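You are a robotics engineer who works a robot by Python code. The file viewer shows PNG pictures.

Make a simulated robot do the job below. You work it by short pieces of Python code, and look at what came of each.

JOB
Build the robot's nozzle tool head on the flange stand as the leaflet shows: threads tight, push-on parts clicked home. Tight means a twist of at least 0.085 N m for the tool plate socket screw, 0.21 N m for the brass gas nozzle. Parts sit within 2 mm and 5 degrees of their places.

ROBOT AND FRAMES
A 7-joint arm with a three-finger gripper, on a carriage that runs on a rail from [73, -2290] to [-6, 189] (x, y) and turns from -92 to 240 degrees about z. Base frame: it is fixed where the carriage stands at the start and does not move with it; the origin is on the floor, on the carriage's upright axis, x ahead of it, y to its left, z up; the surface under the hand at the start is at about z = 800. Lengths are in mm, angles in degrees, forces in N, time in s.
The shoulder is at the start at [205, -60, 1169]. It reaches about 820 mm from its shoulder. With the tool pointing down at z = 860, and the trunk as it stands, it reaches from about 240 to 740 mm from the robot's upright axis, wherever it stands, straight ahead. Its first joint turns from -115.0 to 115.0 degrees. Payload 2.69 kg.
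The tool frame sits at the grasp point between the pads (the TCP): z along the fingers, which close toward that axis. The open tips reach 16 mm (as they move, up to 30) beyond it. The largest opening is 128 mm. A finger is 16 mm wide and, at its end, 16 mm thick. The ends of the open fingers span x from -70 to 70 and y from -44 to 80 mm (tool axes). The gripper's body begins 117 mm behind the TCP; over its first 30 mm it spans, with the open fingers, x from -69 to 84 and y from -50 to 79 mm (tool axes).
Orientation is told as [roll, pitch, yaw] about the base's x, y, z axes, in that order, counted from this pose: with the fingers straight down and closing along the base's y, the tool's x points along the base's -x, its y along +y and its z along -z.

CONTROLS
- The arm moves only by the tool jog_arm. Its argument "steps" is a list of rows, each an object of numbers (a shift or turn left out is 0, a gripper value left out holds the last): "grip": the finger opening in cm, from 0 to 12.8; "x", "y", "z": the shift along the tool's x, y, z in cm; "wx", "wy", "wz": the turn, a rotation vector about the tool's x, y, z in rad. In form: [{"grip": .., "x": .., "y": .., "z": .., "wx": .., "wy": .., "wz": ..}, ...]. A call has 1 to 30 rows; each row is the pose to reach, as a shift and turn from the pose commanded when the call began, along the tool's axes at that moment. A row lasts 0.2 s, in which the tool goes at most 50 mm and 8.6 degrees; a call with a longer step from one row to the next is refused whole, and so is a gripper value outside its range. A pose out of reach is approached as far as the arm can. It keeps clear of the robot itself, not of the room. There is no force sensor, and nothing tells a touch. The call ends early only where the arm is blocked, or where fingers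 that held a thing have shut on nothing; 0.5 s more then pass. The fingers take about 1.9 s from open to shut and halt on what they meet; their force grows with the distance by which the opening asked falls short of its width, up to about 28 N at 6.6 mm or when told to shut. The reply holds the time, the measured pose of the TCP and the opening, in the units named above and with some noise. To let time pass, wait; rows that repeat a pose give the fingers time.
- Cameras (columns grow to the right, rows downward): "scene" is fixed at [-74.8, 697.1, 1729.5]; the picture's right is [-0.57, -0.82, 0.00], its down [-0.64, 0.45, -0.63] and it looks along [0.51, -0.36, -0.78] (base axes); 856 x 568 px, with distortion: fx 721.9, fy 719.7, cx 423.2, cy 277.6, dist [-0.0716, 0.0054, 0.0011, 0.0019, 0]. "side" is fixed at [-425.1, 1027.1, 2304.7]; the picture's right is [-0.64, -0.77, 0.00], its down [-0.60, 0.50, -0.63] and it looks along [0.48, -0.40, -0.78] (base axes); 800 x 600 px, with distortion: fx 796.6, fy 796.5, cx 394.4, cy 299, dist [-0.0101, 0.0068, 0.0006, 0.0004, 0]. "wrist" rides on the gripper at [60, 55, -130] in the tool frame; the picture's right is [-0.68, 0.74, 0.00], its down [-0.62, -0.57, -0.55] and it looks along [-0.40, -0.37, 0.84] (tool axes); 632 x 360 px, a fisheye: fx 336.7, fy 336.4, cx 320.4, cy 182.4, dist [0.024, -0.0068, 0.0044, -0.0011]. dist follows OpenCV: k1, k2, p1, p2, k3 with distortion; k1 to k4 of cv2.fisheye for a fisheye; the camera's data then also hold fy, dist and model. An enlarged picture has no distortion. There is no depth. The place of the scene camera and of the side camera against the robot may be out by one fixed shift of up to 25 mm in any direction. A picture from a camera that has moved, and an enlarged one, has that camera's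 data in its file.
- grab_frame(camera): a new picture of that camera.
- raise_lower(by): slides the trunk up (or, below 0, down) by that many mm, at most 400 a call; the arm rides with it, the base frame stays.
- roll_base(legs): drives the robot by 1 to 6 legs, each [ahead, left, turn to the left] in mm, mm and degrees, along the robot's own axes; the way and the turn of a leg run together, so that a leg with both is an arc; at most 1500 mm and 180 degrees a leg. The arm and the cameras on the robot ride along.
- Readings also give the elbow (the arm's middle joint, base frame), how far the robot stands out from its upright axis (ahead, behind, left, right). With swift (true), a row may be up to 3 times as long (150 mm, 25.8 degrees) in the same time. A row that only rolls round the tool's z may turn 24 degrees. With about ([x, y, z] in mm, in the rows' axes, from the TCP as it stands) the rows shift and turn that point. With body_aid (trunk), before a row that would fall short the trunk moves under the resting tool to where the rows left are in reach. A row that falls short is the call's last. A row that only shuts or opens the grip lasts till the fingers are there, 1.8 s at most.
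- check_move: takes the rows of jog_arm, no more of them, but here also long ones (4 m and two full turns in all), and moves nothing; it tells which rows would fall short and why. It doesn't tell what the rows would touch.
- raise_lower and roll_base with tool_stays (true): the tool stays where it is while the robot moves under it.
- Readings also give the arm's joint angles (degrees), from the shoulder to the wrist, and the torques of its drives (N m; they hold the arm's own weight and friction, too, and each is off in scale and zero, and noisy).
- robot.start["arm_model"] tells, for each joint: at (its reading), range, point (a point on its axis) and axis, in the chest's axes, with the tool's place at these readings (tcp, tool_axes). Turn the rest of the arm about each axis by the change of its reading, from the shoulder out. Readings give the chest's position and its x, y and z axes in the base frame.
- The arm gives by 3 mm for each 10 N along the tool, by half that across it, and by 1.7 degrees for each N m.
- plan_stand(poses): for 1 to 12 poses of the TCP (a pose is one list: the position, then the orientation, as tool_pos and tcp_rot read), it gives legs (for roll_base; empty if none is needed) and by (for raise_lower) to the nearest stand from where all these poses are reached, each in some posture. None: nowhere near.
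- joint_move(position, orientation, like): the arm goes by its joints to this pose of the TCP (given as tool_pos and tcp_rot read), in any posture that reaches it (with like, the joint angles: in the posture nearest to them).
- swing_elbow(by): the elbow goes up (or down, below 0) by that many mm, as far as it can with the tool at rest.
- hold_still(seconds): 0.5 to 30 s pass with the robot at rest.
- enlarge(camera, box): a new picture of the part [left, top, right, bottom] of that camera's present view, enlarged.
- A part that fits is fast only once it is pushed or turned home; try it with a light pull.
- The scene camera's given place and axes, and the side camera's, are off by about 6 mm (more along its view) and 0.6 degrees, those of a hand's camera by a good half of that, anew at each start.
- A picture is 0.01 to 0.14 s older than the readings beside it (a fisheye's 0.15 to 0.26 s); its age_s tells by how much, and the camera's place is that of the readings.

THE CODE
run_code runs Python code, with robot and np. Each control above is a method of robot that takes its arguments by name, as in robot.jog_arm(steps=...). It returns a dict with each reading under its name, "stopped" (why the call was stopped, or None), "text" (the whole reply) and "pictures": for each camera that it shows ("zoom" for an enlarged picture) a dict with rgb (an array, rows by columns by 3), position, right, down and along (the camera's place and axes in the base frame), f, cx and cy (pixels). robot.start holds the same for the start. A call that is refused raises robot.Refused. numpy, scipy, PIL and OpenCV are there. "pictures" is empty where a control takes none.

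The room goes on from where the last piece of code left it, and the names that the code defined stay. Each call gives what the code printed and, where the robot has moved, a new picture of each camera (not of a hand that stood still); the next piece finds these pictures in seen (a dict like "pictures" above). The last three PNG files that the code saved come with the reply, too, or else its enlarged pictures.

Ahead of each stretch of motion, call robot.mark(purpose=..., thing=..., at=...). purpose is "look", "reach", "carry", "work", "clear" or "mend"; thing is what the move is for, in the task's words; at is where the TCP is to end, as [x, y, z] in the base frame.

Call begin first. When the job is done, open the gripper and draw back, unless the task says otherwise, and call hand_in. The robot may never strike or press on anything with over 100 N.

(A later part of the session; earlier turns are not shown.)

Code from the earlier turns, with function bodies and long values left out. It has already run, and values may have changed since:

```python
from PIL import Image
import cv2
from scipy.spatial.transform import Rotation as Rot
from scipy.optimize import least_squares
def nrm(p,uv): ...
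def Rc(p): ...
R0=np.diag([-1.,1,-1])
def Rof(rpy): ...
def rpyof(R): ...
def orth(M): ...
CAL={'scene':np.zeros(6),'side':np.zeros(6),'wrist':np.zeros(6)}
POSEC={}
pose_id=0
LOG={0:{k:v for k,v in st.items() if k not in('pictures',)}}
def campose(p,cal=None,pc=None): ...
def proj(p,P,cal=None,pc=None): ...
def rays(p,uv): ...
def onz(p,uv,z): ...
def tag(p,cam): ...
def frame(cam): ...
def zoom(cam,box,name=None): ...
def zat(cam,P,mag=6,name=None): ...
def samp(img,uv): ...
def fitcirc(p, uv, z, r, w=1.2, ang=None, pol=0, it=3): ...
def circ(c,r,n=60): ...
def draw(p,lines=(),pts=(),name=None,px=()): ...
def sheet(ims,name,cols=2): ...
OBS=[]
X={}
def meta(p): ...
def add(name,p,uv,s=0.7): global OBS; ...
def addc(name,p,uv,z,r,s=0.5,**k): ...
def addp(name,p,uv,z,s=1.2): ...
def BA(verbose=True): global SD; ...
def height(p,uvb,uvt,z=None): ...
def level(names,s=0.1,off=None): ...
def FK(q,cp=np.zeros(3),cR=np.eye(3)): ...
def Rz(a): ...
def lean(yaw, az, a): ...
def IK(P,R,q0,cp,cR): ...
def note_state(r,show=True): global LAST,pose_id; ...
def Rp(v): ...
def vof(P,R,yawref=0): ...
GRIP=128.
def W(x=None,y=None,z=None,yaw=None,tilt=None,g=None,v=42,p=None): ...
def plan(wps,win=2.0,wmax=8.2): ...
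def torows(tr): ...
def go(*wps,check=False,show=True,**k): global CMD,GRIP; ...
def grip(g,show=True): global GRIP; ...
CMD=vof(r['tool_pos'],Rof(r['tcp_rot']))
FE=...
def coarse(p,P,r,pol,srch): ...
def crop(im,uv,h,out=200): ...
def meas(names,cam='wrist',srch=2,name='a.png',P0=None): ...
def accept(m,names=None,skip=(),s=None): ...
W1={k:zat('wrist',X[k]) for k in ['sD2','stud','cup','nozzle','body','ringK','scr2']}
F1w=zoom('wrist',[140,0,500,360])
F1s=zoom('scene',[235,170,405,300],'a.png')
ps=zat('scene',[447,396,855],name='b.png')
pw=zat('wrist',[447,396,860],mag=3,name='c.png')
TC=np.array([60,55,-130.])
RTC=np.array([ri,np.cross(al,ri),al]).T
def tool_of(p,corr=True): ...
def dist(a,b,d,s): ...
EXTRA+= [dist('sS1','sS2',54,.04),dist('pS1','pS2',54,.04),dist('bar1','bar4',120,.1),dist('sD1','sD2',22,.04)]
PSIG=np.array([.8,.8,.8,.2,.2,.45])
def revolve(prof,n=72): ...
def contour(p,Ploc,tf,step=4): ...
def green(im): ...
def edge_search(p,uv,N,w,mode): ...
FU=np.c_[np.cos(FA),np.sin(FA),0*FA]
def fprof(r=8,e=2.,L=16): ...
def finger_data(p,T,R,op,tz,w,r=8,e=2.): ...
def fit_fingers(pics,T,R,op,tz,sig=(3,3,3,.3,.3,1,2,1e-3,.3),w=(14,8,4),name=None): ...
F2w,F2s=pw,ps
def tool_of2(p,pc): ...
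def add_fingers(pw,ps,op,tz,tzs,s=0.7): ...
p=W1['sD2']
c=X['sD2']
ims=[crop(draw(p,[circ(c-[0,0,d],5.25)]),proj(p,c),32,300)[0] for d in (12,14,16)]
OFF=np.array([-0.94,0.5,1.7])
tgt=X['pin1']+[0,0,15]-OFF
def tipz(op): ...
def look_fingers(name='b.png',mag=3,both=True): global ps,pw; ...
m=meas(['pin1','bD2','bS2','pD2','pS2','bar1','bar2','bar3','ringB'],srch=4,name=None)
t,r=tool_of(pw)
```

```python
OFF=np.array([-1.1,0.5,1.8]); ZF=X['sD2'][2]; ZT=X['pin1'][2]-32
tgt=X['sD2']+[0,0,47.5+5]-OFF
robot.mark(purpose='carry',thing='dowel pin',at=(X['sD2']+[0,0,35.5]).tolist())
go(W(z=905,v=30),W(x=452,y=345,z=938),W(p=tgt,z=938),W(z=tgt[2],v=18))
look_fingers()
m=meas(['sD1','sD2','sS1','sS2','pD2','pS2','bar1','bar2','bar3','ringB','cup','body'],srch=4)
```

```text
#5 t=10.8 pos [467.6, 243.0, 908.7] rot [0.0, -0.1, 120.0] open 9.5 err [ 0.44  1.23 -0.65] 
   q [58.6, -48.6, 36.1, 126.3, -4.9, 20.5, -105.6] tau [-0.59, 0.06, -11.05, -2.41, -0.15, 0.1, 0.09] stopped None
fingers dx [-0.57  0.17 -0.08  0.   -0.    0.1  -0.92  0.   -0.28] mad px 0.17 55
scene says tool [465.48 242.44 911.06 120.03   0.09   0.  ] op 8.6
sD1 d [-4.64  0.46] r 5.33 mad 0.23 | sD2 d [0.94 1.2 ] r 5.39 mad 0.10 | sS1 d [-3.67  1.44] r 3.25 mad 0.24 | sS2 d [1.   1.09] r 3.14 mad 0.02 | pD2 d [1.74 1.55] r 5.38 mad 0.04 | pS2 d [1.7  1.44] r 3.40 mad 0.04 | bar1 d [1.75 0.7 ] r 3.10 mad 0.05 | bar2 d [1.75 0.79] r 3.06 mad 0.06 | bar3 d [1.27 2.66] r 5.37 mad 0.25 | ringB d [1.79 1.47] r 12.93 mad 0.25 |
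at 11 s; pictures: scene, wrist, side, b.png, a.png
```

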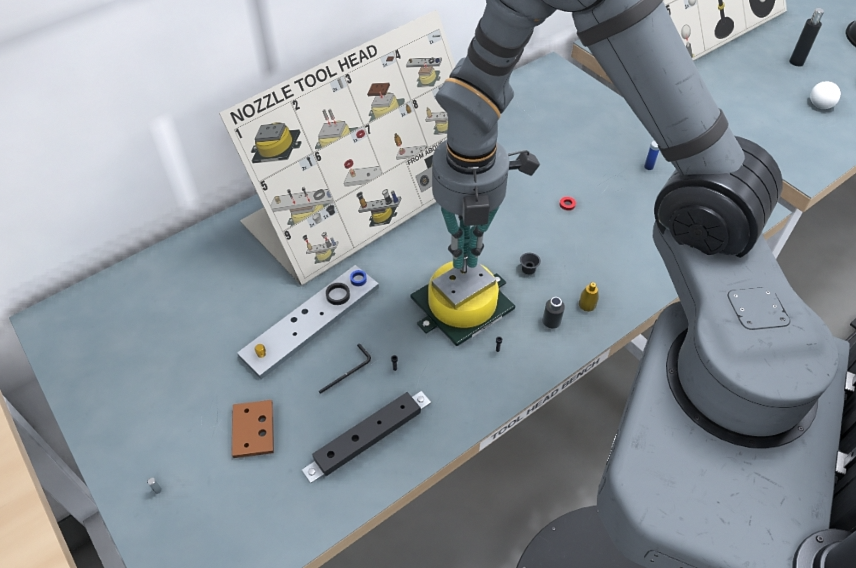

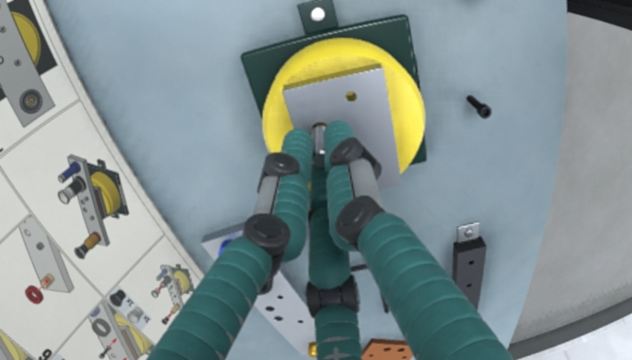

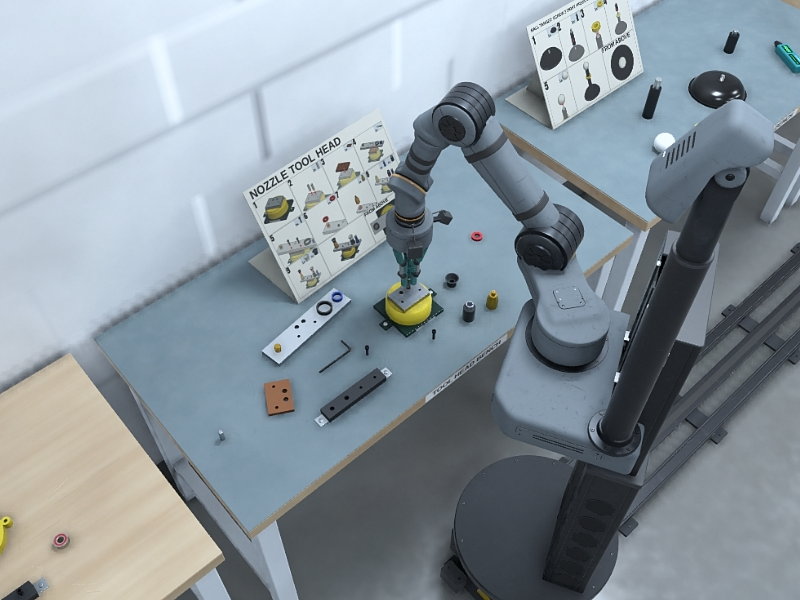

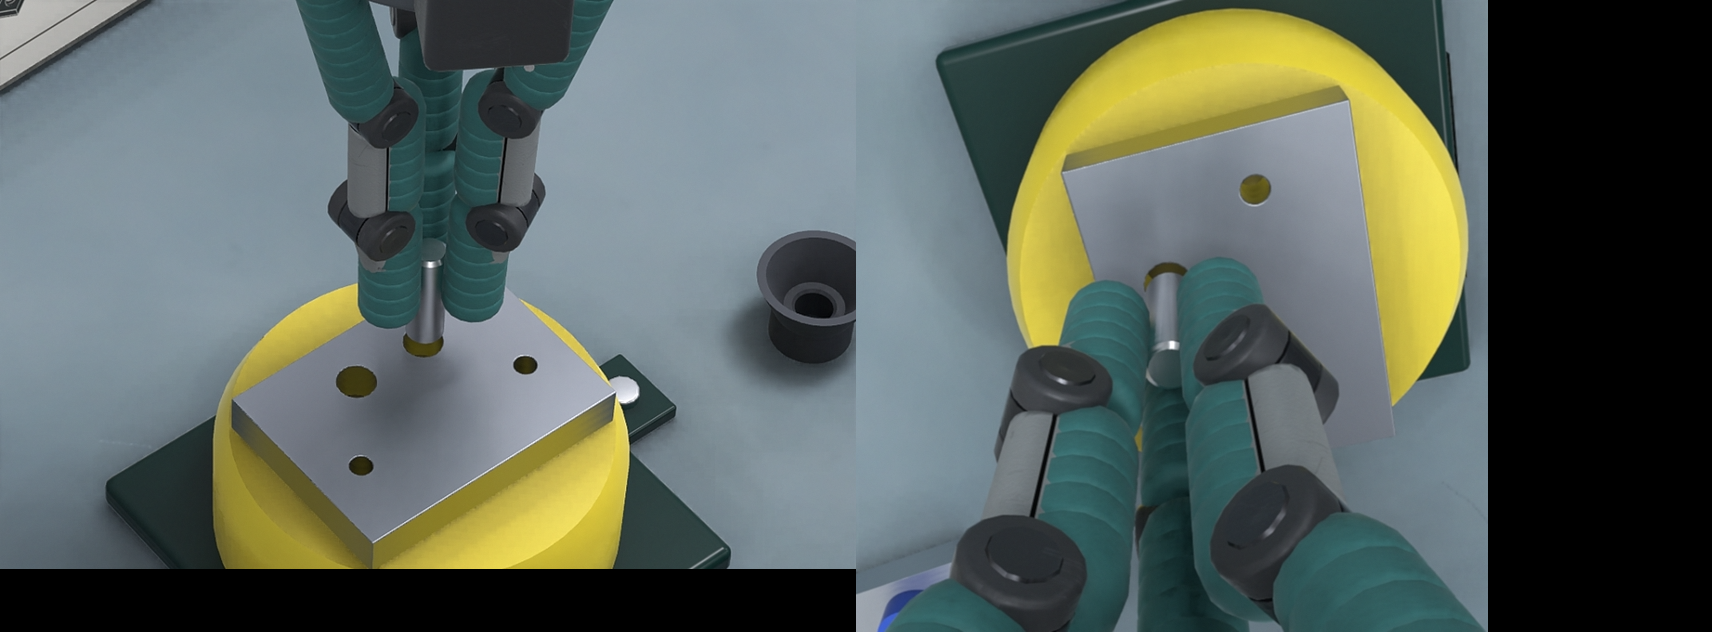

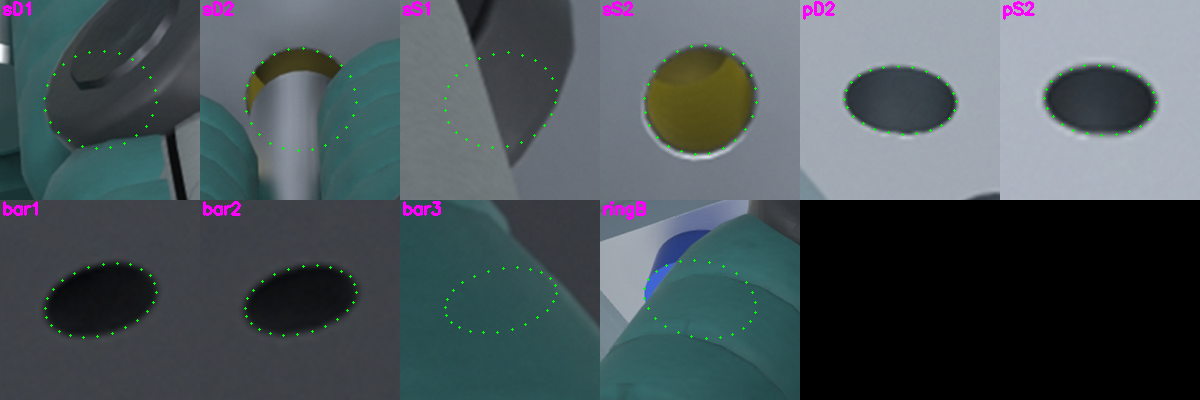

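```python
accept(m,['pD2','pS2','bar1','bar2']); accept(m,['sS2','sD2'],s=.15); add_fingers(pw,ps,9,29.8,.7); BA(False)
t,r=tool_of(pw); print(vof(t,r),X['sD2'],'axis at 47.5',t+r[:,2]*47.5); print(np.array([(X['f5_%d'%k]-t)@r for k in range(3)]))
def fit_part(pics,C,R,prof,sig=(1,1,.5,.5,.5),w=(7,4,3),name=None,sel=None,h=None):
    # part of revolution, origin C, axes R (z up along the part); prof: list of convex pieces
    x=np.zeros(5); sig=np.array(sig,float)
    un=lambda x:(C+x[:3],Rot.from_rotvec(np.radians([x[3],x[4],0])).as_matrix()@R)
    for ww in w:
        c,r=un(x); tf=lambda L:L@r.T+c; D=[]
        for p in pics:
            for pr in prof:
                L,N=contour(p,revolve(pr),tf,2); uv=proj(p,tf(L)); E,g=edge_search(p,uv,N,ww,'part')
                g&=green(samp(p['rgb'],(E+N*3)[None]))[0]<.2
                for o in prof:
                    if o is not pr:
                        H=cv2.convexHull(proj(p,tf(revolve(o))).astype(np.float32)); g&=np.array([cv2.pointPolygonTest(H,(float(a),float(b)),True)<-1 for a,b in uv])
                if sel is not None: g&=sel(L,p)
                if g.sum()>1: D.append((p,L[g],N[g],E[g]))
        def f(x):
            c,r=un(x); e=np.concatenate([((proj(p,L@r.T+c)-E)*N).sum(1) for p,L,N,E in D]); return np.r_[np.sign(e)*np.sqrt(np.log1p(e*e)),x/sig]
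        s=least_squares(f,x,x_scale=sig); x=s.x
    c,r=un(x)
    if name: show_part(pics,c,r,prof,name,D,h)
    print('part at',c,'tilt',np.degrees([-r[1,2],r[0,2]]),'mad %.2f n %d'%(np.median(np.abs(s.fun)),len(s.fun))); return c,r
def show_part(pics,c,r,prof,name,D=(),h=None,extra=()):
    tf=lambda L:L@r.T+c; ims=[]
    for p in pics:
        U=[proj(p,tf(contour(p,revolve(pr),tf,1.5)[0])) for pr in prof]+[proj(p,e) for e in extra]; A=np.concatenate(U)
        im,M=crop(p['rgb'],(A.min(0)+A.max(0))/2,np.ptp(A,axis=0).max()*(h or .7),500)
        for u in A[::2]: cv2.circle(im,tuple(np.round(M@[*u,1]).astype(int).tolist()),1,(255,0,255),-1)
        for q,L,N,E in D:
            if q is p:
                for u in E: cv2.circle(im,tuple(np.round(M@[*u,1]).astype(int).tolist()),1,(0,255,0),-1)
        ims.append(im)
    sheet(ims,name,3)
PIN=[[(4,0),(5,1),(5,31),(4,32)]]
pz=zat('wrist',t+r[:,2]*35); Ru=r@R0.T@Rz(-CMD[3])
c,rr=fit_part([ps,pz],t+r[:,2]*47.5,Ru,PIN,name='a.png',sel=lambda L,p:L[:,2]<12)
```

```text
fingers dx [ 0.21  1.16 -0.15  0.01 -0.01  0.12 -0.13  0.   -0.14] mad px 0.15 57
fingers dx [ 0.22 -1.94  0.93 -0.   -0.    0.21 -0.42 -0.   -0.27] mad px 0.21 56
scene [-1.12  6.03  8.11  0.03  0.13  0.5 ] sd [1.67 1.54 1.05 0.08 0.09 0.11]
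side [ 1.83  4.5  19.46 -0.34  0.04  0.09] sd [3.14 2.89 1.81 0.09 0.1  0.11]
wrist [-0.78 -0.29 -1.81 -0.16  0.19 -0.1 ] sd [0.32 0.3  0.31 0.09 0.1  0.07]
pose 2 [-0.01 -0.29  0.89  0.05 -0.12 -0.98]
pose 3 [ 0.85  0.5   1.37  0.05 -0.07 -0.04]
pose 5 [-0.52 -0.78  0.39 -0.1   0.18  0.11]
cost 122.43322652528903 n 218
[466.2  242.35 908.21 120.04  -0.02   0.18] [466.28 242.65 858.48] axis at 47.5 [466.05 242.33 860.71]
[[ -0.01  12.26  25.01]
 [-10.65  -6.14  25.01]
 [ 10.6   -6.16  25.  ]]
part at [466.08 242.49 862.58] tilt [0.02 0.34] mad 0.21 n 98
at 11 s; pictures: a.png
```

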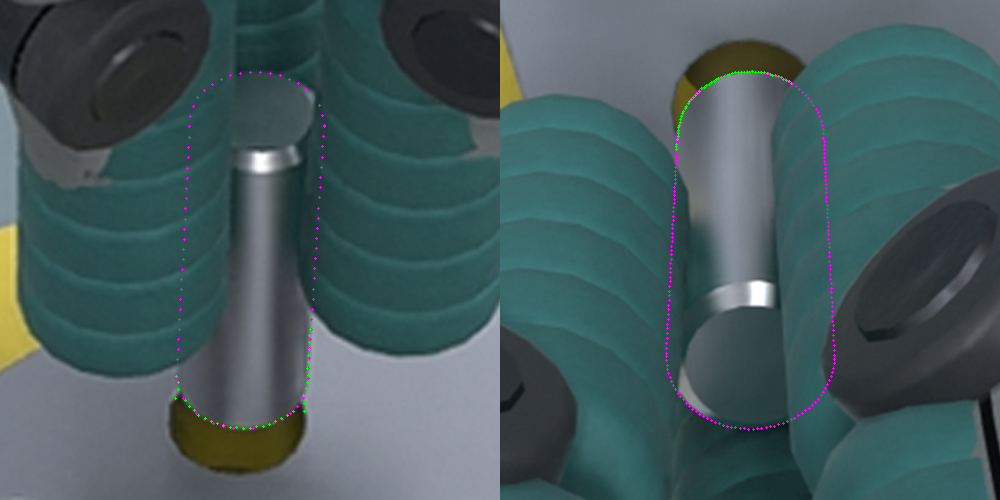

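```python
def hold(s=.5,show=True): return note_state(robot.hold_still(seconds=s),show)
pw5,ps5=pw,ps
hold()
look_fingers(name='x.png'); import os; os.remove('x.png')
m=meas(['sD2','sS2','pD2','pS2','pD1','bar1','bar2','bD1','bD2'],srch=3,name=None)
accept(m,[n for n in ['pD2','pS2','pD1','bar1','bar2','bD1','bD2'] if n in m and m[n]['mad']<.09]); accept(m,['sS2','sD2'],s=.15)
# stale pictures: unlink the scene's finger points and loosen the pose priors
OBS[:]=[o for o in OBS if not(o[0][:3] in('f2_','f3_','f5_') and o[1]['cam']=='scene')]
import inspect
LOOSE={2,3,5}
def BA(verbose=True):
    names=sorted({o[0] for o in OBS}); pids=sorted({o[1]['pid'] for o in OBS if o[1]['cam']=='wrist'})
    x0=np.r_[CAL['scene'],CAL['side'],CAL['wrist'],np.concatenate([POSEC.get(i,np.zeros(6)) for i in pids]),np.concatenate([X[n] for n in names])]
    groups={}
    for o in OBS: groups.setdefault((o[1]['cam'],o[1]['pid'] if o[1]['cam']=='wrist' else 0),[]).append(o)
    G=[(g[0][1],np.array([names.index(o[0]) for o in g]),np.array([nrm(o[1],o[2])[0] for o in g]),np.array([o[1]['f']/o[3] for o in g]),g) for g in groups.values()]
    n0=18+6*len(pids); Xi=x0[n0:].copy()
    def un(x): return {'scene':x[:6],'side':x[6:12],'wrist':x[12:18]},{i:x[18+6*k:24+6*k] for k,i in enumerate(pids)},x[n0:].reshape(-1,3)
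    def f(x):
        cal,pc,P=un(x); r=[]
        for m,ix,n,wt,g in G:
            o,R=campose(m,cal,pc); q=(P[ix]-o)@R; e=((q[:,:2]/q[:,2:]-n)*wt[:,None]).ravel()
            r.append(np.sign(e)*np.sqrt(9*np.log1p(e*e/9)))
        r+= [cal['scene']/[15,15,18,.6,.6,.6],cal['side']/[15,15,18,.6,.6,.6],cal['wrist']/[2.5,2.5,3.5,.3,.3,.3]]
        r+= [pc[i]/PSIG/(3 if i in LOOSE else 1) for i in pids]+[(x[n0:]-Xi)/300]
        D=dict(zip(names,P))
        r+= [np.atleast_1d(e(D,cal,pc)) for e in EXTRA]
        return np.concatenate(r)
    s=least_squares(f,x0,x_scale='jac',max_nfev=25)
    cal,pc,P=un(s.x); CAL.update(cal); POSEC.update(pc); X.update(dict(zip(names,P)))
    sd=np.sqrt(np.diag(np.linalg.inv(s.jac.T@s.jac))); global SD; SD=dict(zip(names,sd[n0:].reshape(-1,3)))
    for k,c in enumerate(['scene','wrist']): print(c,CAL[c],'sd',sd[12*k:12*k+6])
    for i in (pids if verbose else pids[-2:]): print('pose',i,POSEC[i])
    for m,ix,n,wt,g in G:
        for o in g:
            e=proj(o[1],X[o[0]])-o[2]
            if np.linalg.norm(e)>3.5*o[3]: print('  big',o[0],m['cam'],m['pid'],e)
    print('cost',2*s.cost,'n',len(s.fun)-len(Xi)-len(x0))
PSIG=np.array([.7,.7,.7,.12,.12,.12])
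add_fingers(pw,ps,9,28,1); BA()
t,r=tool_of(pw); print('cmd',CMD,'tool',vof(t,r),'hole',X['sD2']); 
for p in (F1w,F2w,pw5,pw):
    t_,r_=tool_of(p); print((X['f%d_0'%p['pid']]-t_)@r_)
pz=zat('wrist',t+r[:,2]*35); Ru=r@R0.T@Rz(-CMD[3])
c,rr=fit_part([ps,pz],t+r[:,2]*45.6,Ru,PIN,name='a.png',sel=lambda L,p:L[:,2]<12); print((c-t)@r)
```

```text
#6 t=11.3 pos [467.7, 243.2, 908.8] rot [0.0, -0.1, 120.1] open 9.5 err [ 0.54  1.43 -0.55] 
   q [58.6, -48.6, 36.0, 126.3, -4.9, 20.5, -105.6] tau [-0.45, -0.1, -11.38, -2.28, -0.08, 0.02, 0.03] stopped None
fingers dx [-0.06  1.38 -0.12 -0.01  0.01  0.2  -0.99  0.   -0.22] mad px 0.20 61
scene says tool [466.   243.66 911.03 120.15   0.07   0.01] op 8.5
sD2 d [0.1  0.21] r 5.24 mad 0.06 | sS2 d [0.08 0.28] r 3.15 mad 0.02 | pD2 d [0.93 1.07] r 5.39 mad 0.04 | pS2 d [0.85 1.01] r 3.40 mad 0.04 | pD1 d [1.01 1.13] r 5.39 mad 0.05 | bar1 d [0.32 1.  ] r 3.09 mad 0.04 | bar2 d [0.33 1.2 ] r 3.08 mad 0.06 | bD1 d [0.75 1.35] r 5.44 mad 0.08 | bD2 d [0.71 1.08] r 5.44 mad 0.09 | 
fingers dx [ 0.04  0.49 -0.8  -0.01 -0.03  0.06 -0.31  0.   -0.19] mad px 0.17 58
fingers dx [ 0.05 -0.37  0.01 -0.03  0.03  0.2  -0.52 -0.   -0.19] mad px 0.20 61
scene [-1.58  6.15  8.1   0.06  0.15  0.59] sd [1.34 1.37 1.06 0.08 0.07 0.08]
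wrist [-1.11 -0.35 -1.51 -0.15  0.3  -0.07] sd [0.28 0.27 0.4  0.08 0.09 0.07]
pose 0 [ 0.55 -0.25 -1.25 -0.05 -0.1   0.03]
pose 1 [-0.83  0.68  0.1   0.01 -0.01  0.02]
pose 2 [ 0.5  -0.19  2.18 -0.06 -0.08 -1.06]
pose 3 [ 1.75  0.39  2.76 -0.07  0.13  0.02]
pose 5 [-0.48 -1.05  1.    0.01  0.15 -0.02]
pose 6 [ 0.07 -0.33  0.53 -0.02  0.04 -0.02]
cost 69.74491861508338 n 232
cmd [467.16 241.77 909.35 120.     0.     0.  ] tool [466.86 243.   908.44 119.93   0.06   0.04] hole [466.37 242.58 858.84]
[ 0.03 71.93 13.11]
[ 0.01 22.8  27.  ]
[-0.03 12.25 25.21]
[-0.   12.28 24.99]
part at [466.81 243.15 862.78] tilt [-0.02  0.09] mad 0.06 n 87
[-0.09 -0.04 45.67]
at 11 s; pictures: scene, wrist, side, a.png
```

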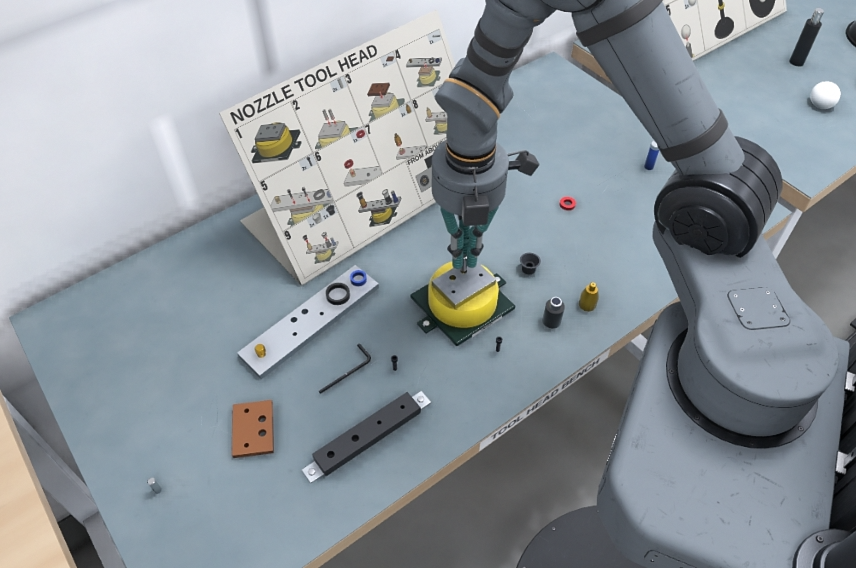

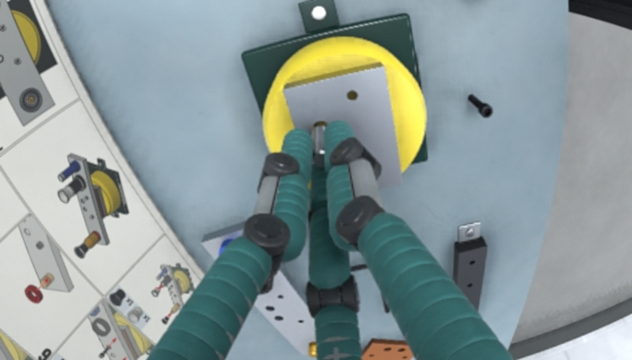

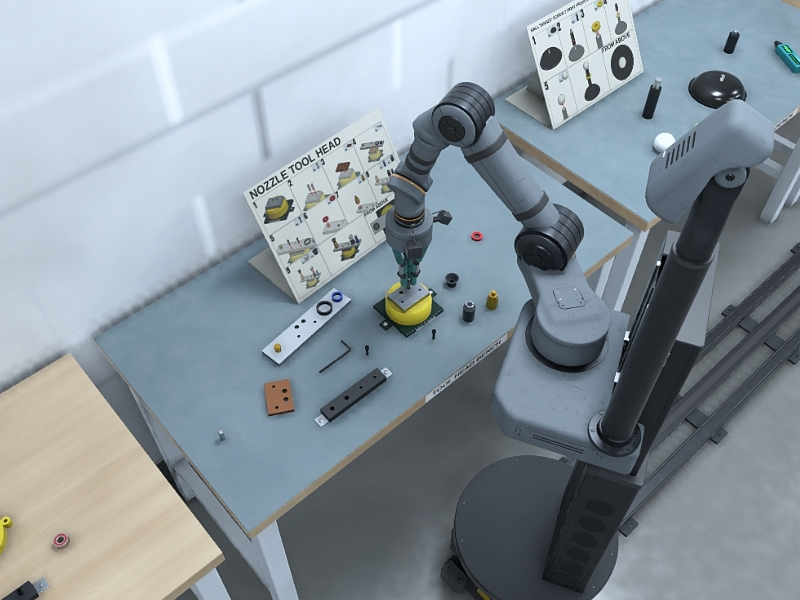

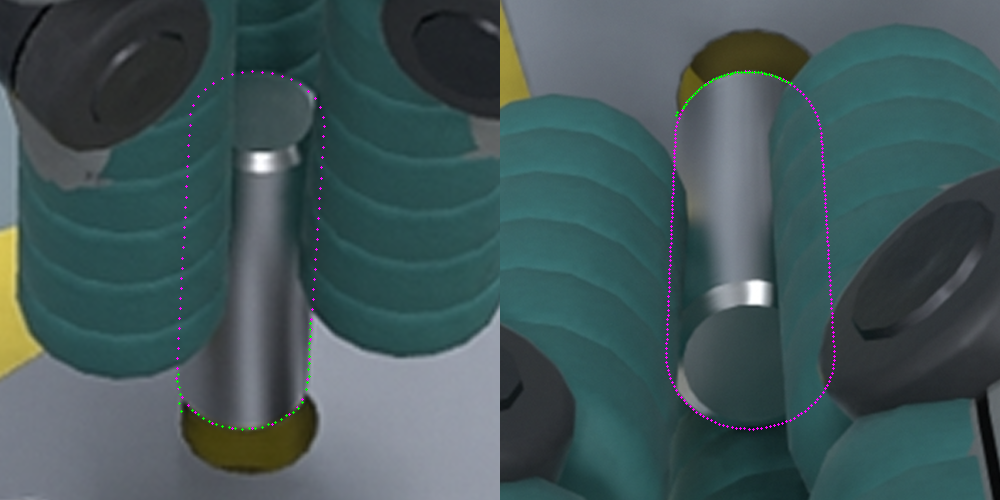

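```python
def tipz(op): return np.interp(op,[0,9,20,30,45,60,80,100,128],[27,28.05,29.3,29.95,30,29.3,27.3,23.7,16.1])
def Jac(L):
    T,R,ps_,ax=FK(L['joint angles'],L['chest position'],np.array(L['chest axes']).T)
    return np.c_[np.cross(ax,(T-ps_)/1000),ax]
def force(ref,L=None):
    L=LAST if L is None else L; J=Jac(L); d=np.array(L['joint torques'])-np.array(LOG[ref]['joint torques']); w=1/np.array([.4,.3,.4,.2,.08,.08,.04])
    F=np.linalg.lstsq(-J[:,:3]*w[:,None],d*w,rcond=None)[0]
    e=(np.array(L['tool_pos'])-L['cmd'][:3])-(np.array(LOG[ref]['tool_pos'])-LOG[ref]['cmd'][:3])
    print('   force on tool ~',F,'give',e); return F
def go(*wps,check=False,show=True,dwell=0,**k):
    global CMD,GRIP
    tr=plan(wps,**k); rows=torows(tr)
    rows+=[{a:b for a,b in rows[-1].items() if a!='grip'}]*dwell; assert len(rows)<=30,len(rows)
    if check: print(len(rows),robot.check_move(steps=rows)['text']); return
    r=robot.jog_arm(steps=rows); CMD=tr[-1][:6].copy(); GRIP=tr[-1][6]; note_state(r,show)
    if r['stopped']: print(r['text']); raise RuntimeError('stopped')
    return r
def localize(names,srch=3,name=None,madmax=.09,force_ok=()):
    import io,contextlib
    with contextlib.redirect_stdout(io.StringIO()): m=meas(names,srch=srch,name=name)
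    ok=[n for n in m if (m[n]['mad']<madmax and abs(m[n]['r']-FE[n][0])<.25) or n in force_ok]; p0=frame('wrist')
    def f(x):
        e=[(proj(m[n]['p'],X[n],None,{pose_id:x})-m[n]['uv'])/max(.6,.08*m[n]['p']['f']/np.linalg.norm(X[n]-p0['position'])) for n in ok]
        e=np.concatenate(e) if e else np.zeros(0); return np.r_[np.sign(e)*np.sqrt(9*np.log1p(e*e/9)),x/PSIG]
    s=least_squares(f,np.zeros(6),x_scale=PSIG); POSEC[pose_id]=s.x; t,r=tool_of(p0)
    print('localize',ok,'corr',s.x,'cost %.1f'%(2*s.cost),'\n   tool',vof(t,r,CMD[3]),'minus cmd',vof(t,r,CMD[3])-CMD); return t,r
ref=pose_id
d=X['sD2']-c
go(W(x=CMD[0]+d[0],y=CMD[1]+d[1],z=CMD[2]-2,v=2),W(z=CMD[2]-17.5,v=5),dwell=2); force(ref)
t,r=localize(['sS2','pD2','pS2','pD1','bar1','bar2'])
print('pin bottom below flange top',X['sD2'][2]-(t+r[:,2]*45.67)[2])
ps=zat('scene',X['sD2'],name='a.png')
```

```text
#7 t=13.1 pos [466.6, 242.0, 893.5] rot [-0.1, -0.2, 120.2] open 9.5 err [-0.11  0.79  1.65] 
   q [60.8, -51.2, 39.3, 125.1, -3.6, 18.0, -105.3] tau [1.34, 0.32, -10.02, -1.79, -0.22, 0.02, -0.02] stopped None
   force on tool ~ [-0.64  2.49  4.05] give [-0.65 -0.64  2.2 ]
localize ['sS2', 'pD2', 'pS2', 'pD1', 'bar1', 'bar2'] corr [-0.58  0.43 -1.02  0.03 -0.06 -0.01] cost 4.6 
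   tool [466.66 242.16 892.48 120.08   0.18  -0.03] minus cmd [-0.05  0.95  0.63  0.08  0.18 -0.03]
pin bottom below flange top 12.027954716306454
at 13 s; pictures: scene, wrist, side, a.png
```

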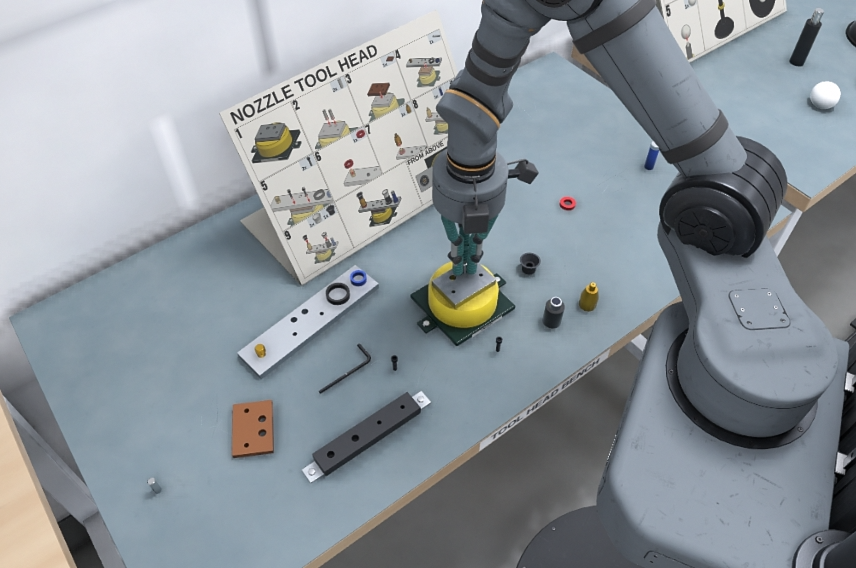

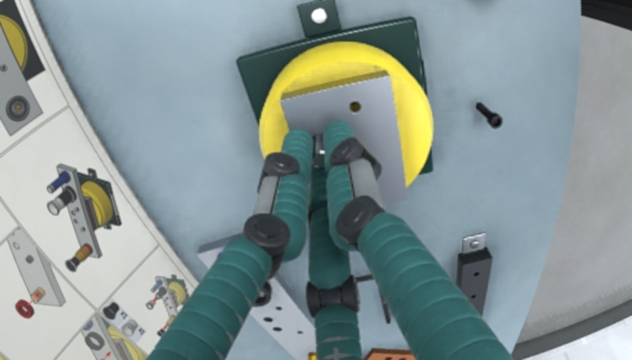

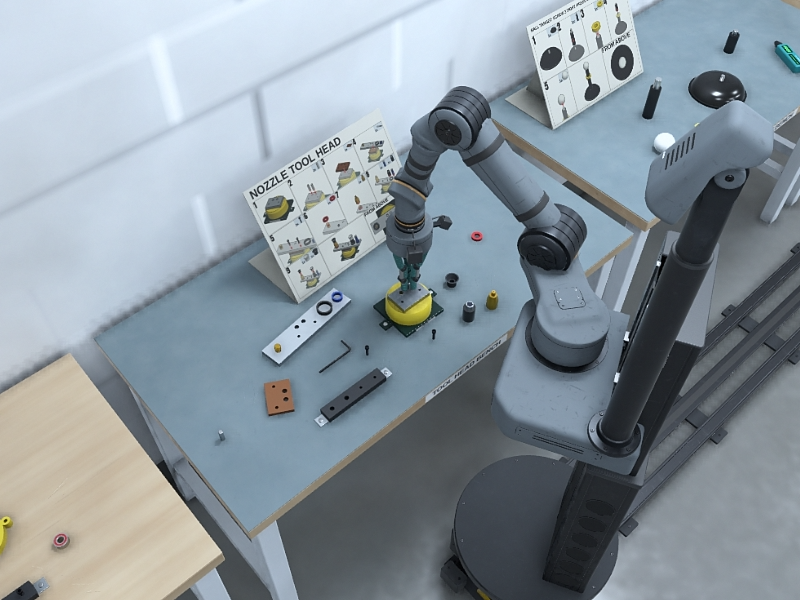

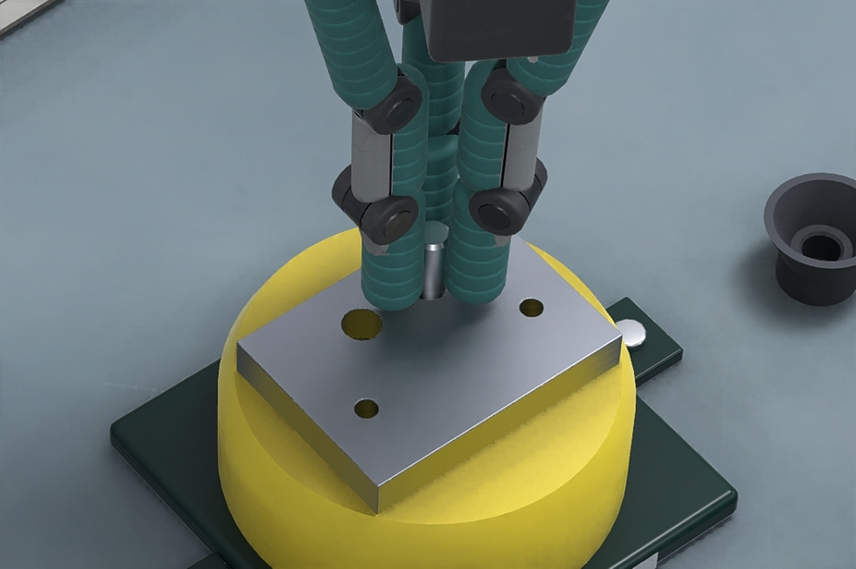

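```python
robot.mark(purpose='work',thing='dowel pin',at=t.tolist())
go(W(z=CMD[2]-4.5,v=3),dwell=1); force(ref)
t,r=localize(['sS2','pD2','pS2','pD1','bar1','bar2'])
print('pin bottom below flange top',X['sD2'][2]-(t+r[:,2]*45.67)[2])
pz=zat('wrist',t+r[:,2]*30); ps=zat('scene',X['sD2'])
show_part([ps,pz],X['sD2']-[0,0,12],np.eye(3),PIN,'a.png')
print(X['pin2'],X['pin1'])
for a in (4,5,6,7):
    tl=np.array([np.sin(np.radians(55)),-np.cos(np.radians(55))])*a; zax=Rp([0,0,0,120,*tl])[:,2]; G=X['pin2']-zax*14
    go(W(z=945,g=28),W(p=G-zax*90,z=(G-zax*90)[2],tilt=tl),W(p=G,z=G[2],v=20),check=True)
```

```text
#8 t=14.0 pos [466.5, 241.9, 893.4] rot [-0.2, -0.1, 120.2] open 9.8 err [-0.21  0.69  6.05] 
   q [60.8, -51.2, 39.5, 125.1, -3.7, 17.7, -105.1] tau [1.21, 0.64, -7.4, -0.6, -0.21, 0.08, -0.01] stopped None
   force on tool ~ [-0.37  2.84 12.86] give [-0.75 -0.74  6.6 ]
localize ['sS2', 'pD2', 'pS2', 'pD1', 'bar1', 'bar2'] corr [ 0.57 -0.28 -1.51  0.11 -0.02 -0.03] cost 9.2 
   tool [466.58 241.99 892.52 120.04   0.32  -0.14] minus cmd [-0.13  0.78  5.17  0.04  0.32 -0.14]
pin bottom below flange top 11.984126411840748
[439.35 775.69 831.12] [444.7  395.91 831.13]
22 every row is in reach
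22 every row is in reach
22 every row is in reach
22 every row is in reach
at 14 s; pictures: scene, wrist, side, a.png
```

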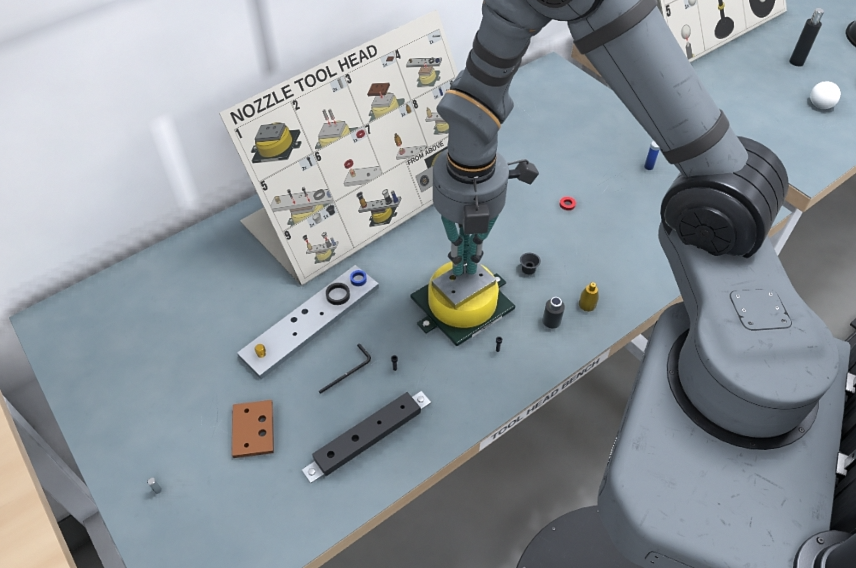

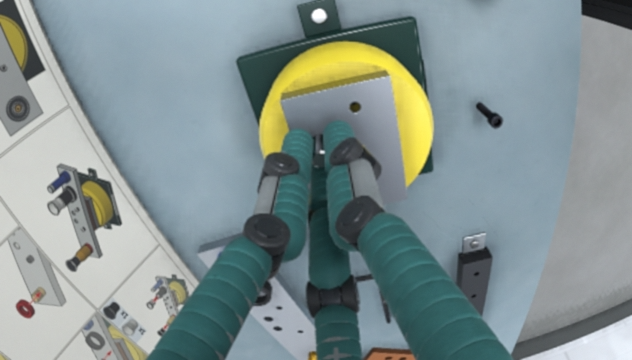

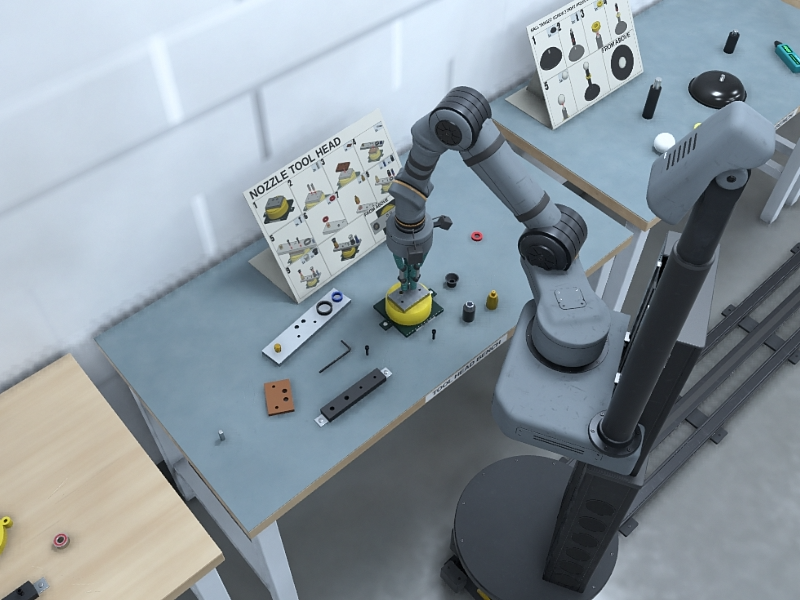

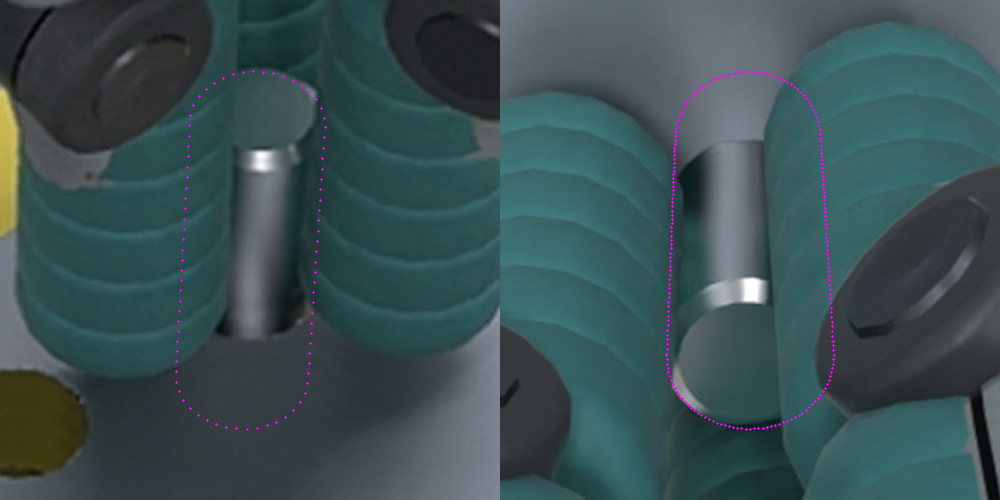

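```python
robot.mark(purpose='clear',thing='dowel pin',at=[466.4,242.6,935])
def release(dz,g):
    global CMD,GRIP
    v=np.r_[CMD,GRIP]; v[2]+=dz; rows=torows(np.array([v])); rows.append(dict(rows[0],grip=g/10))
    r=robot.jog_arm(steps=rows); CMD=v[:6]; GRIP=g; return note_state(r)
release(5.5,28)
tl=np.array([np.sin(np.radians(55)),-np.cos(np.radians(55))])*4; zax=Rp([0,0,0,120,*tl])[:,2]; G=X['pin2']-[0,0,16]-zax*(45.7-16)
robot.mark(purpose='reach',thing='second dowel pin',at=G.tolist())
A=G-zax*85; B=G-zax*32
go(W(z=945,v=25),W(p=A,z=A[2],tilt=tl),W(p=B,z=B[2],v=22),dwell=2)
FE['pin2']=(4,0)
m=meas(['pin2'],srch=4,name=None)
def look_fingers(name='b.png',mag=3,T=None):
    global pw,ps
    C=CMD[:3]+Rp(CMD)[:,2]*36
    pw=zat('wrist',C,mag); ps=zat('scene',C); T,R=tool_of(pw); op=LAST['opening']-(.8 if GRIP<LAST['opening']-3 else 0)
    t,r,o,z=fit_fingers([ps],T,R,op,tipz(op),sig=(1,1,1,.1,.1,.3,.7,1e-3,.3),w=(12,7,4))
    print('scene says tool',vof(t,r,CMD[3]),'op %.1f'%o,' wrist says',T)
    if name: sheet([ps['rgb'],pw['rgb']],name)
    return t,r
t,r=look_fingers(); print(B)
```

```text
#9 t=14.9 pos [466.8, 240.4, 893.7] rot [0.1, 0.1, 120.2] open 27.5 err [ 0.09 -0.81  0.85] 
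   q [60.5, -50.9, 39.3, 125.0, -5.0, 18.3, -104.2] tau [-0.85, -0.19, -11.74, -2.21, -0.14, -0.01, 0.04] stopped None
#10 t=19.4 pos [435.8, 772.5, 876.8] rot [-3.6, -1.5, 120.3] open 27.5 err [-1.08  0.33  0.13] 
   q [-10.4, -19.2, 74.9, 41.8, -19.6, 69.8, -79.7] tau [0.34, -0.56, -18.37, -4.73, 0.04, -0.2, 0.06] stopped None
pin2 d [0.15 2.1 ] r 4.06 mad 0.18 | 
fingers dx [ 0.16 -0.03  0.05  0.   -0.   -0.14 -0.04 -0.   -0.38] mad px 0.12 57
scene says tool [436.94 772.34 876.12 119.92   3.14  -2.32] op 27.5  wrist says [436.78 772.37 876.07]
[436.88 772.17 876.67]
at 20 s; pictures: scene, wrist, side, b.png
```

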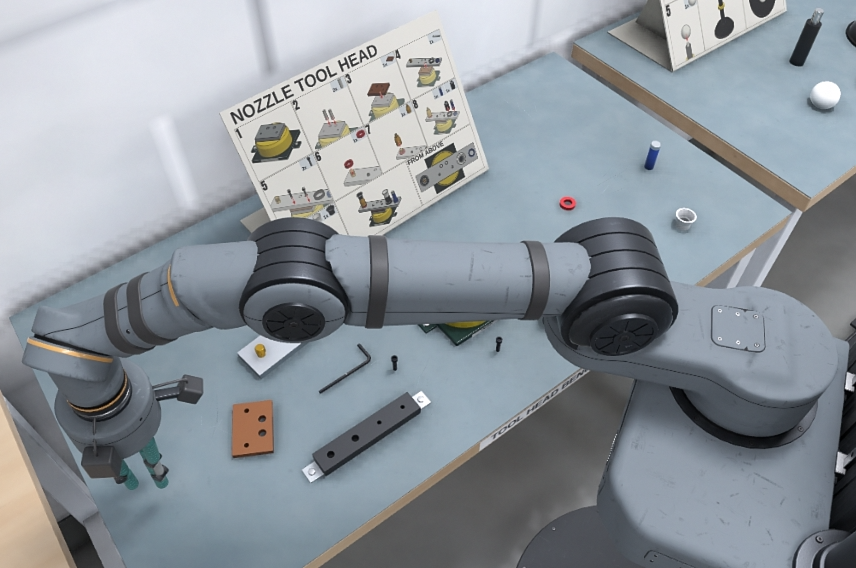

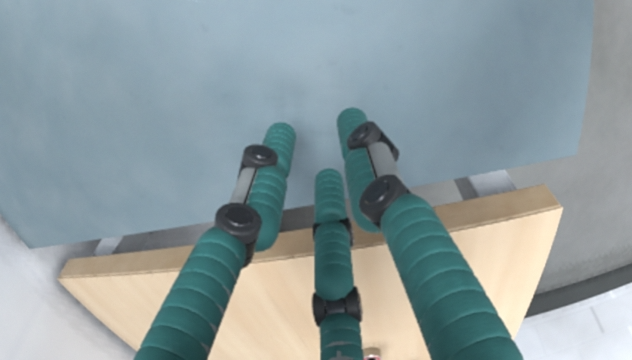

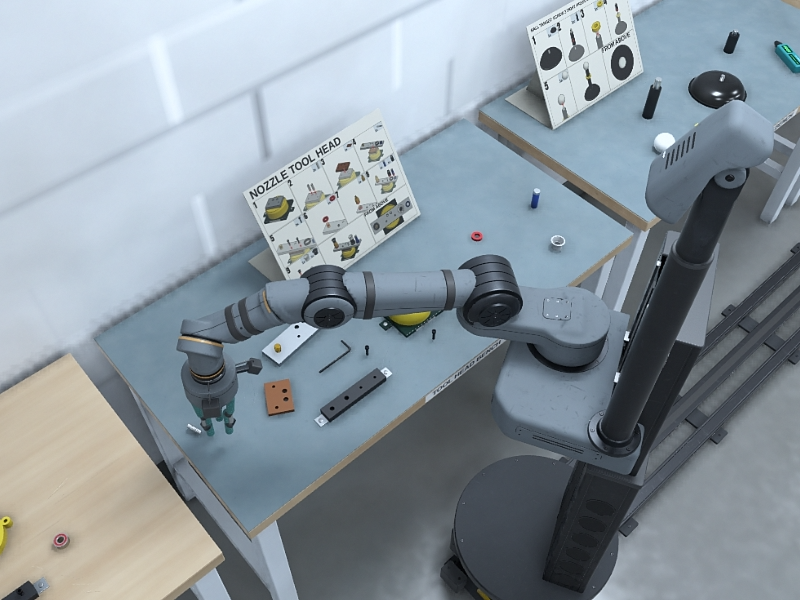

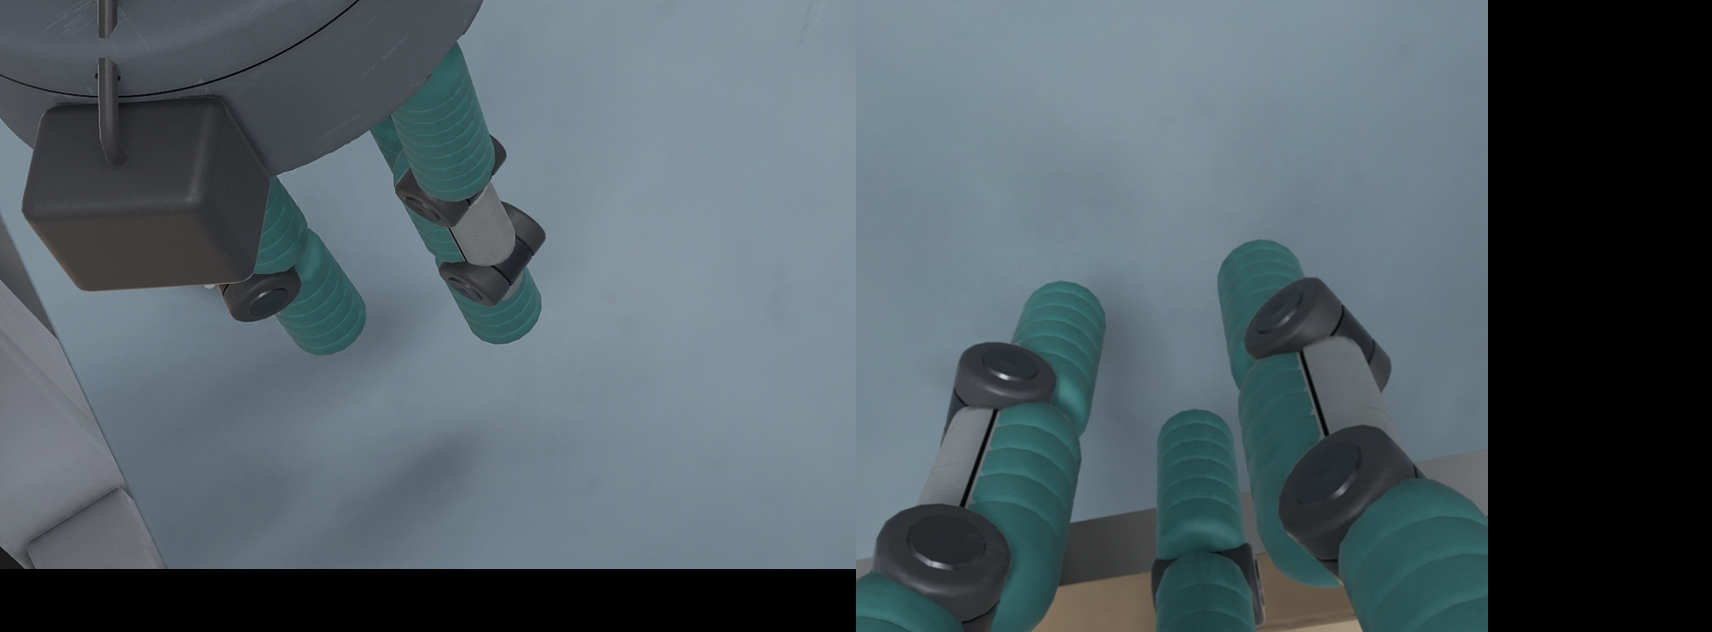

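```python
p1=zoom('side',[130,380,263,480]); 
import time; time.sleep(1.0)
p2=zoom('side',[130,380,263,480]); sheet([p1['rgb'],p2['rgb']],'a.png')
Image.fromarray(frame('wrist')['rgb']).save('b.png')
```

```text
at 20 s; pictures: a.png, b.png
```

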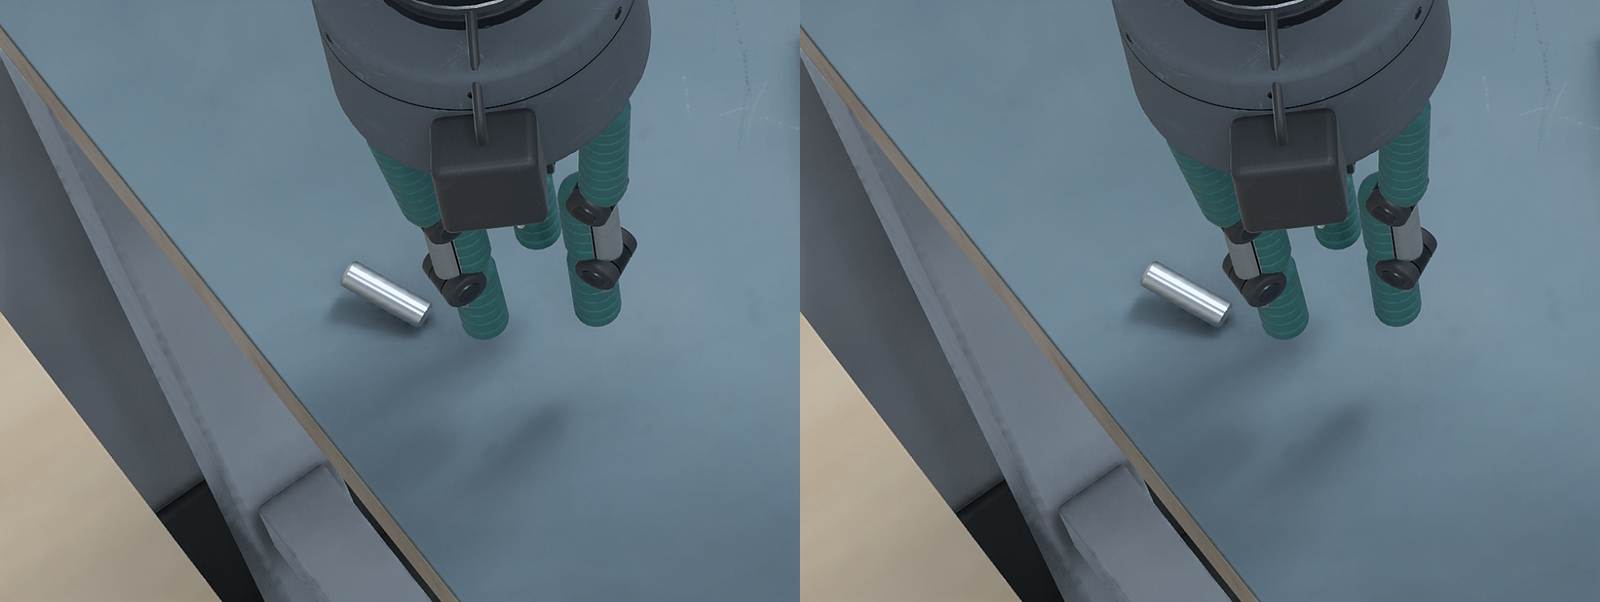

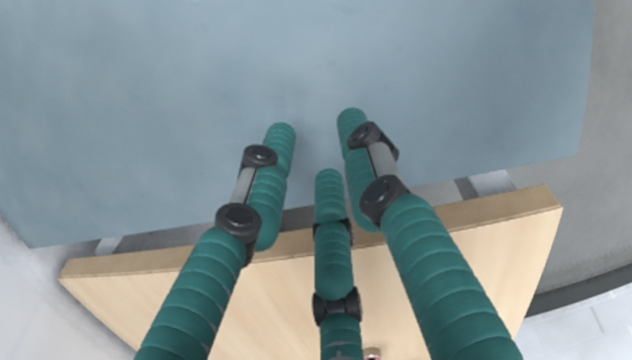

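```python
ZT=X['pin1'][2]-32; print(ZT)
a=onz(p2,(350,273),ZT+5); b=onz(p2,(423,314),ZT+5); print(a,b,np.linalg.norm(a-b),np.degrees(np.arctan2(*(a-b)[1::-1])))
print('edge',onz(p2,[(100,140),(400,535)],ZT))
q1=zoom('side',[340,250,520,370]); q2=zoom('side',[60,300,330,560]); q3=zoom('scene',[400,290,540,380]); q4=zoom('scene',[60,420,203,515])
sheet([q1['rgb'],q2['rgb'],q3['rgb'],q4['rgb']],'a.png')
print(LOG[9]['trunk travel left (down, up)'],LOG[10]['trunk travel left (down, up)'],LOG[10]['text'])
```

```text
799.1278811489176
[511.39 815.41 804.13] [480.72 804.2  804.13] 32.65788020775555 20.074637716473262
edge [[620.08 855.83 799.13]
 [415.12 854.05 799.13]]
[-806.0, 184.0] [-806.0, 184.0] time: 19.4
tool_pos: [435.8, 772.5, 876.8]
tcp_rot: [-3.6, -1.5, 120.3]
opening: 27.5
joint angles: [-10.4, -19.2, 74.9, 41.8, -19.6, 69.8, -79.7]
joint torques: [0.34, -0.56, -18.37, -4.73, 0.04, -0.2, 0.06]
elbow: [310.7, 563.4, 1229.9]
joints allow a turn about the tool's z of: [260.0, -90.0]
trunk travel left (down, up): [-806.0, 184.0]
robot x, y, heading: [-4.2, 184.5, 30.1]
stands out: [718.0, 1371.0, 354.0, 2429.0]
chest position: [-6.7, 186.7, 1187.3]
chest axes: [[0.867, 0.4982, 0.0], [-0.4982, 0.867, -0.0001], [-0.0001, 0.0, 1.0]]
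at 20 s; pictures: a.png
```

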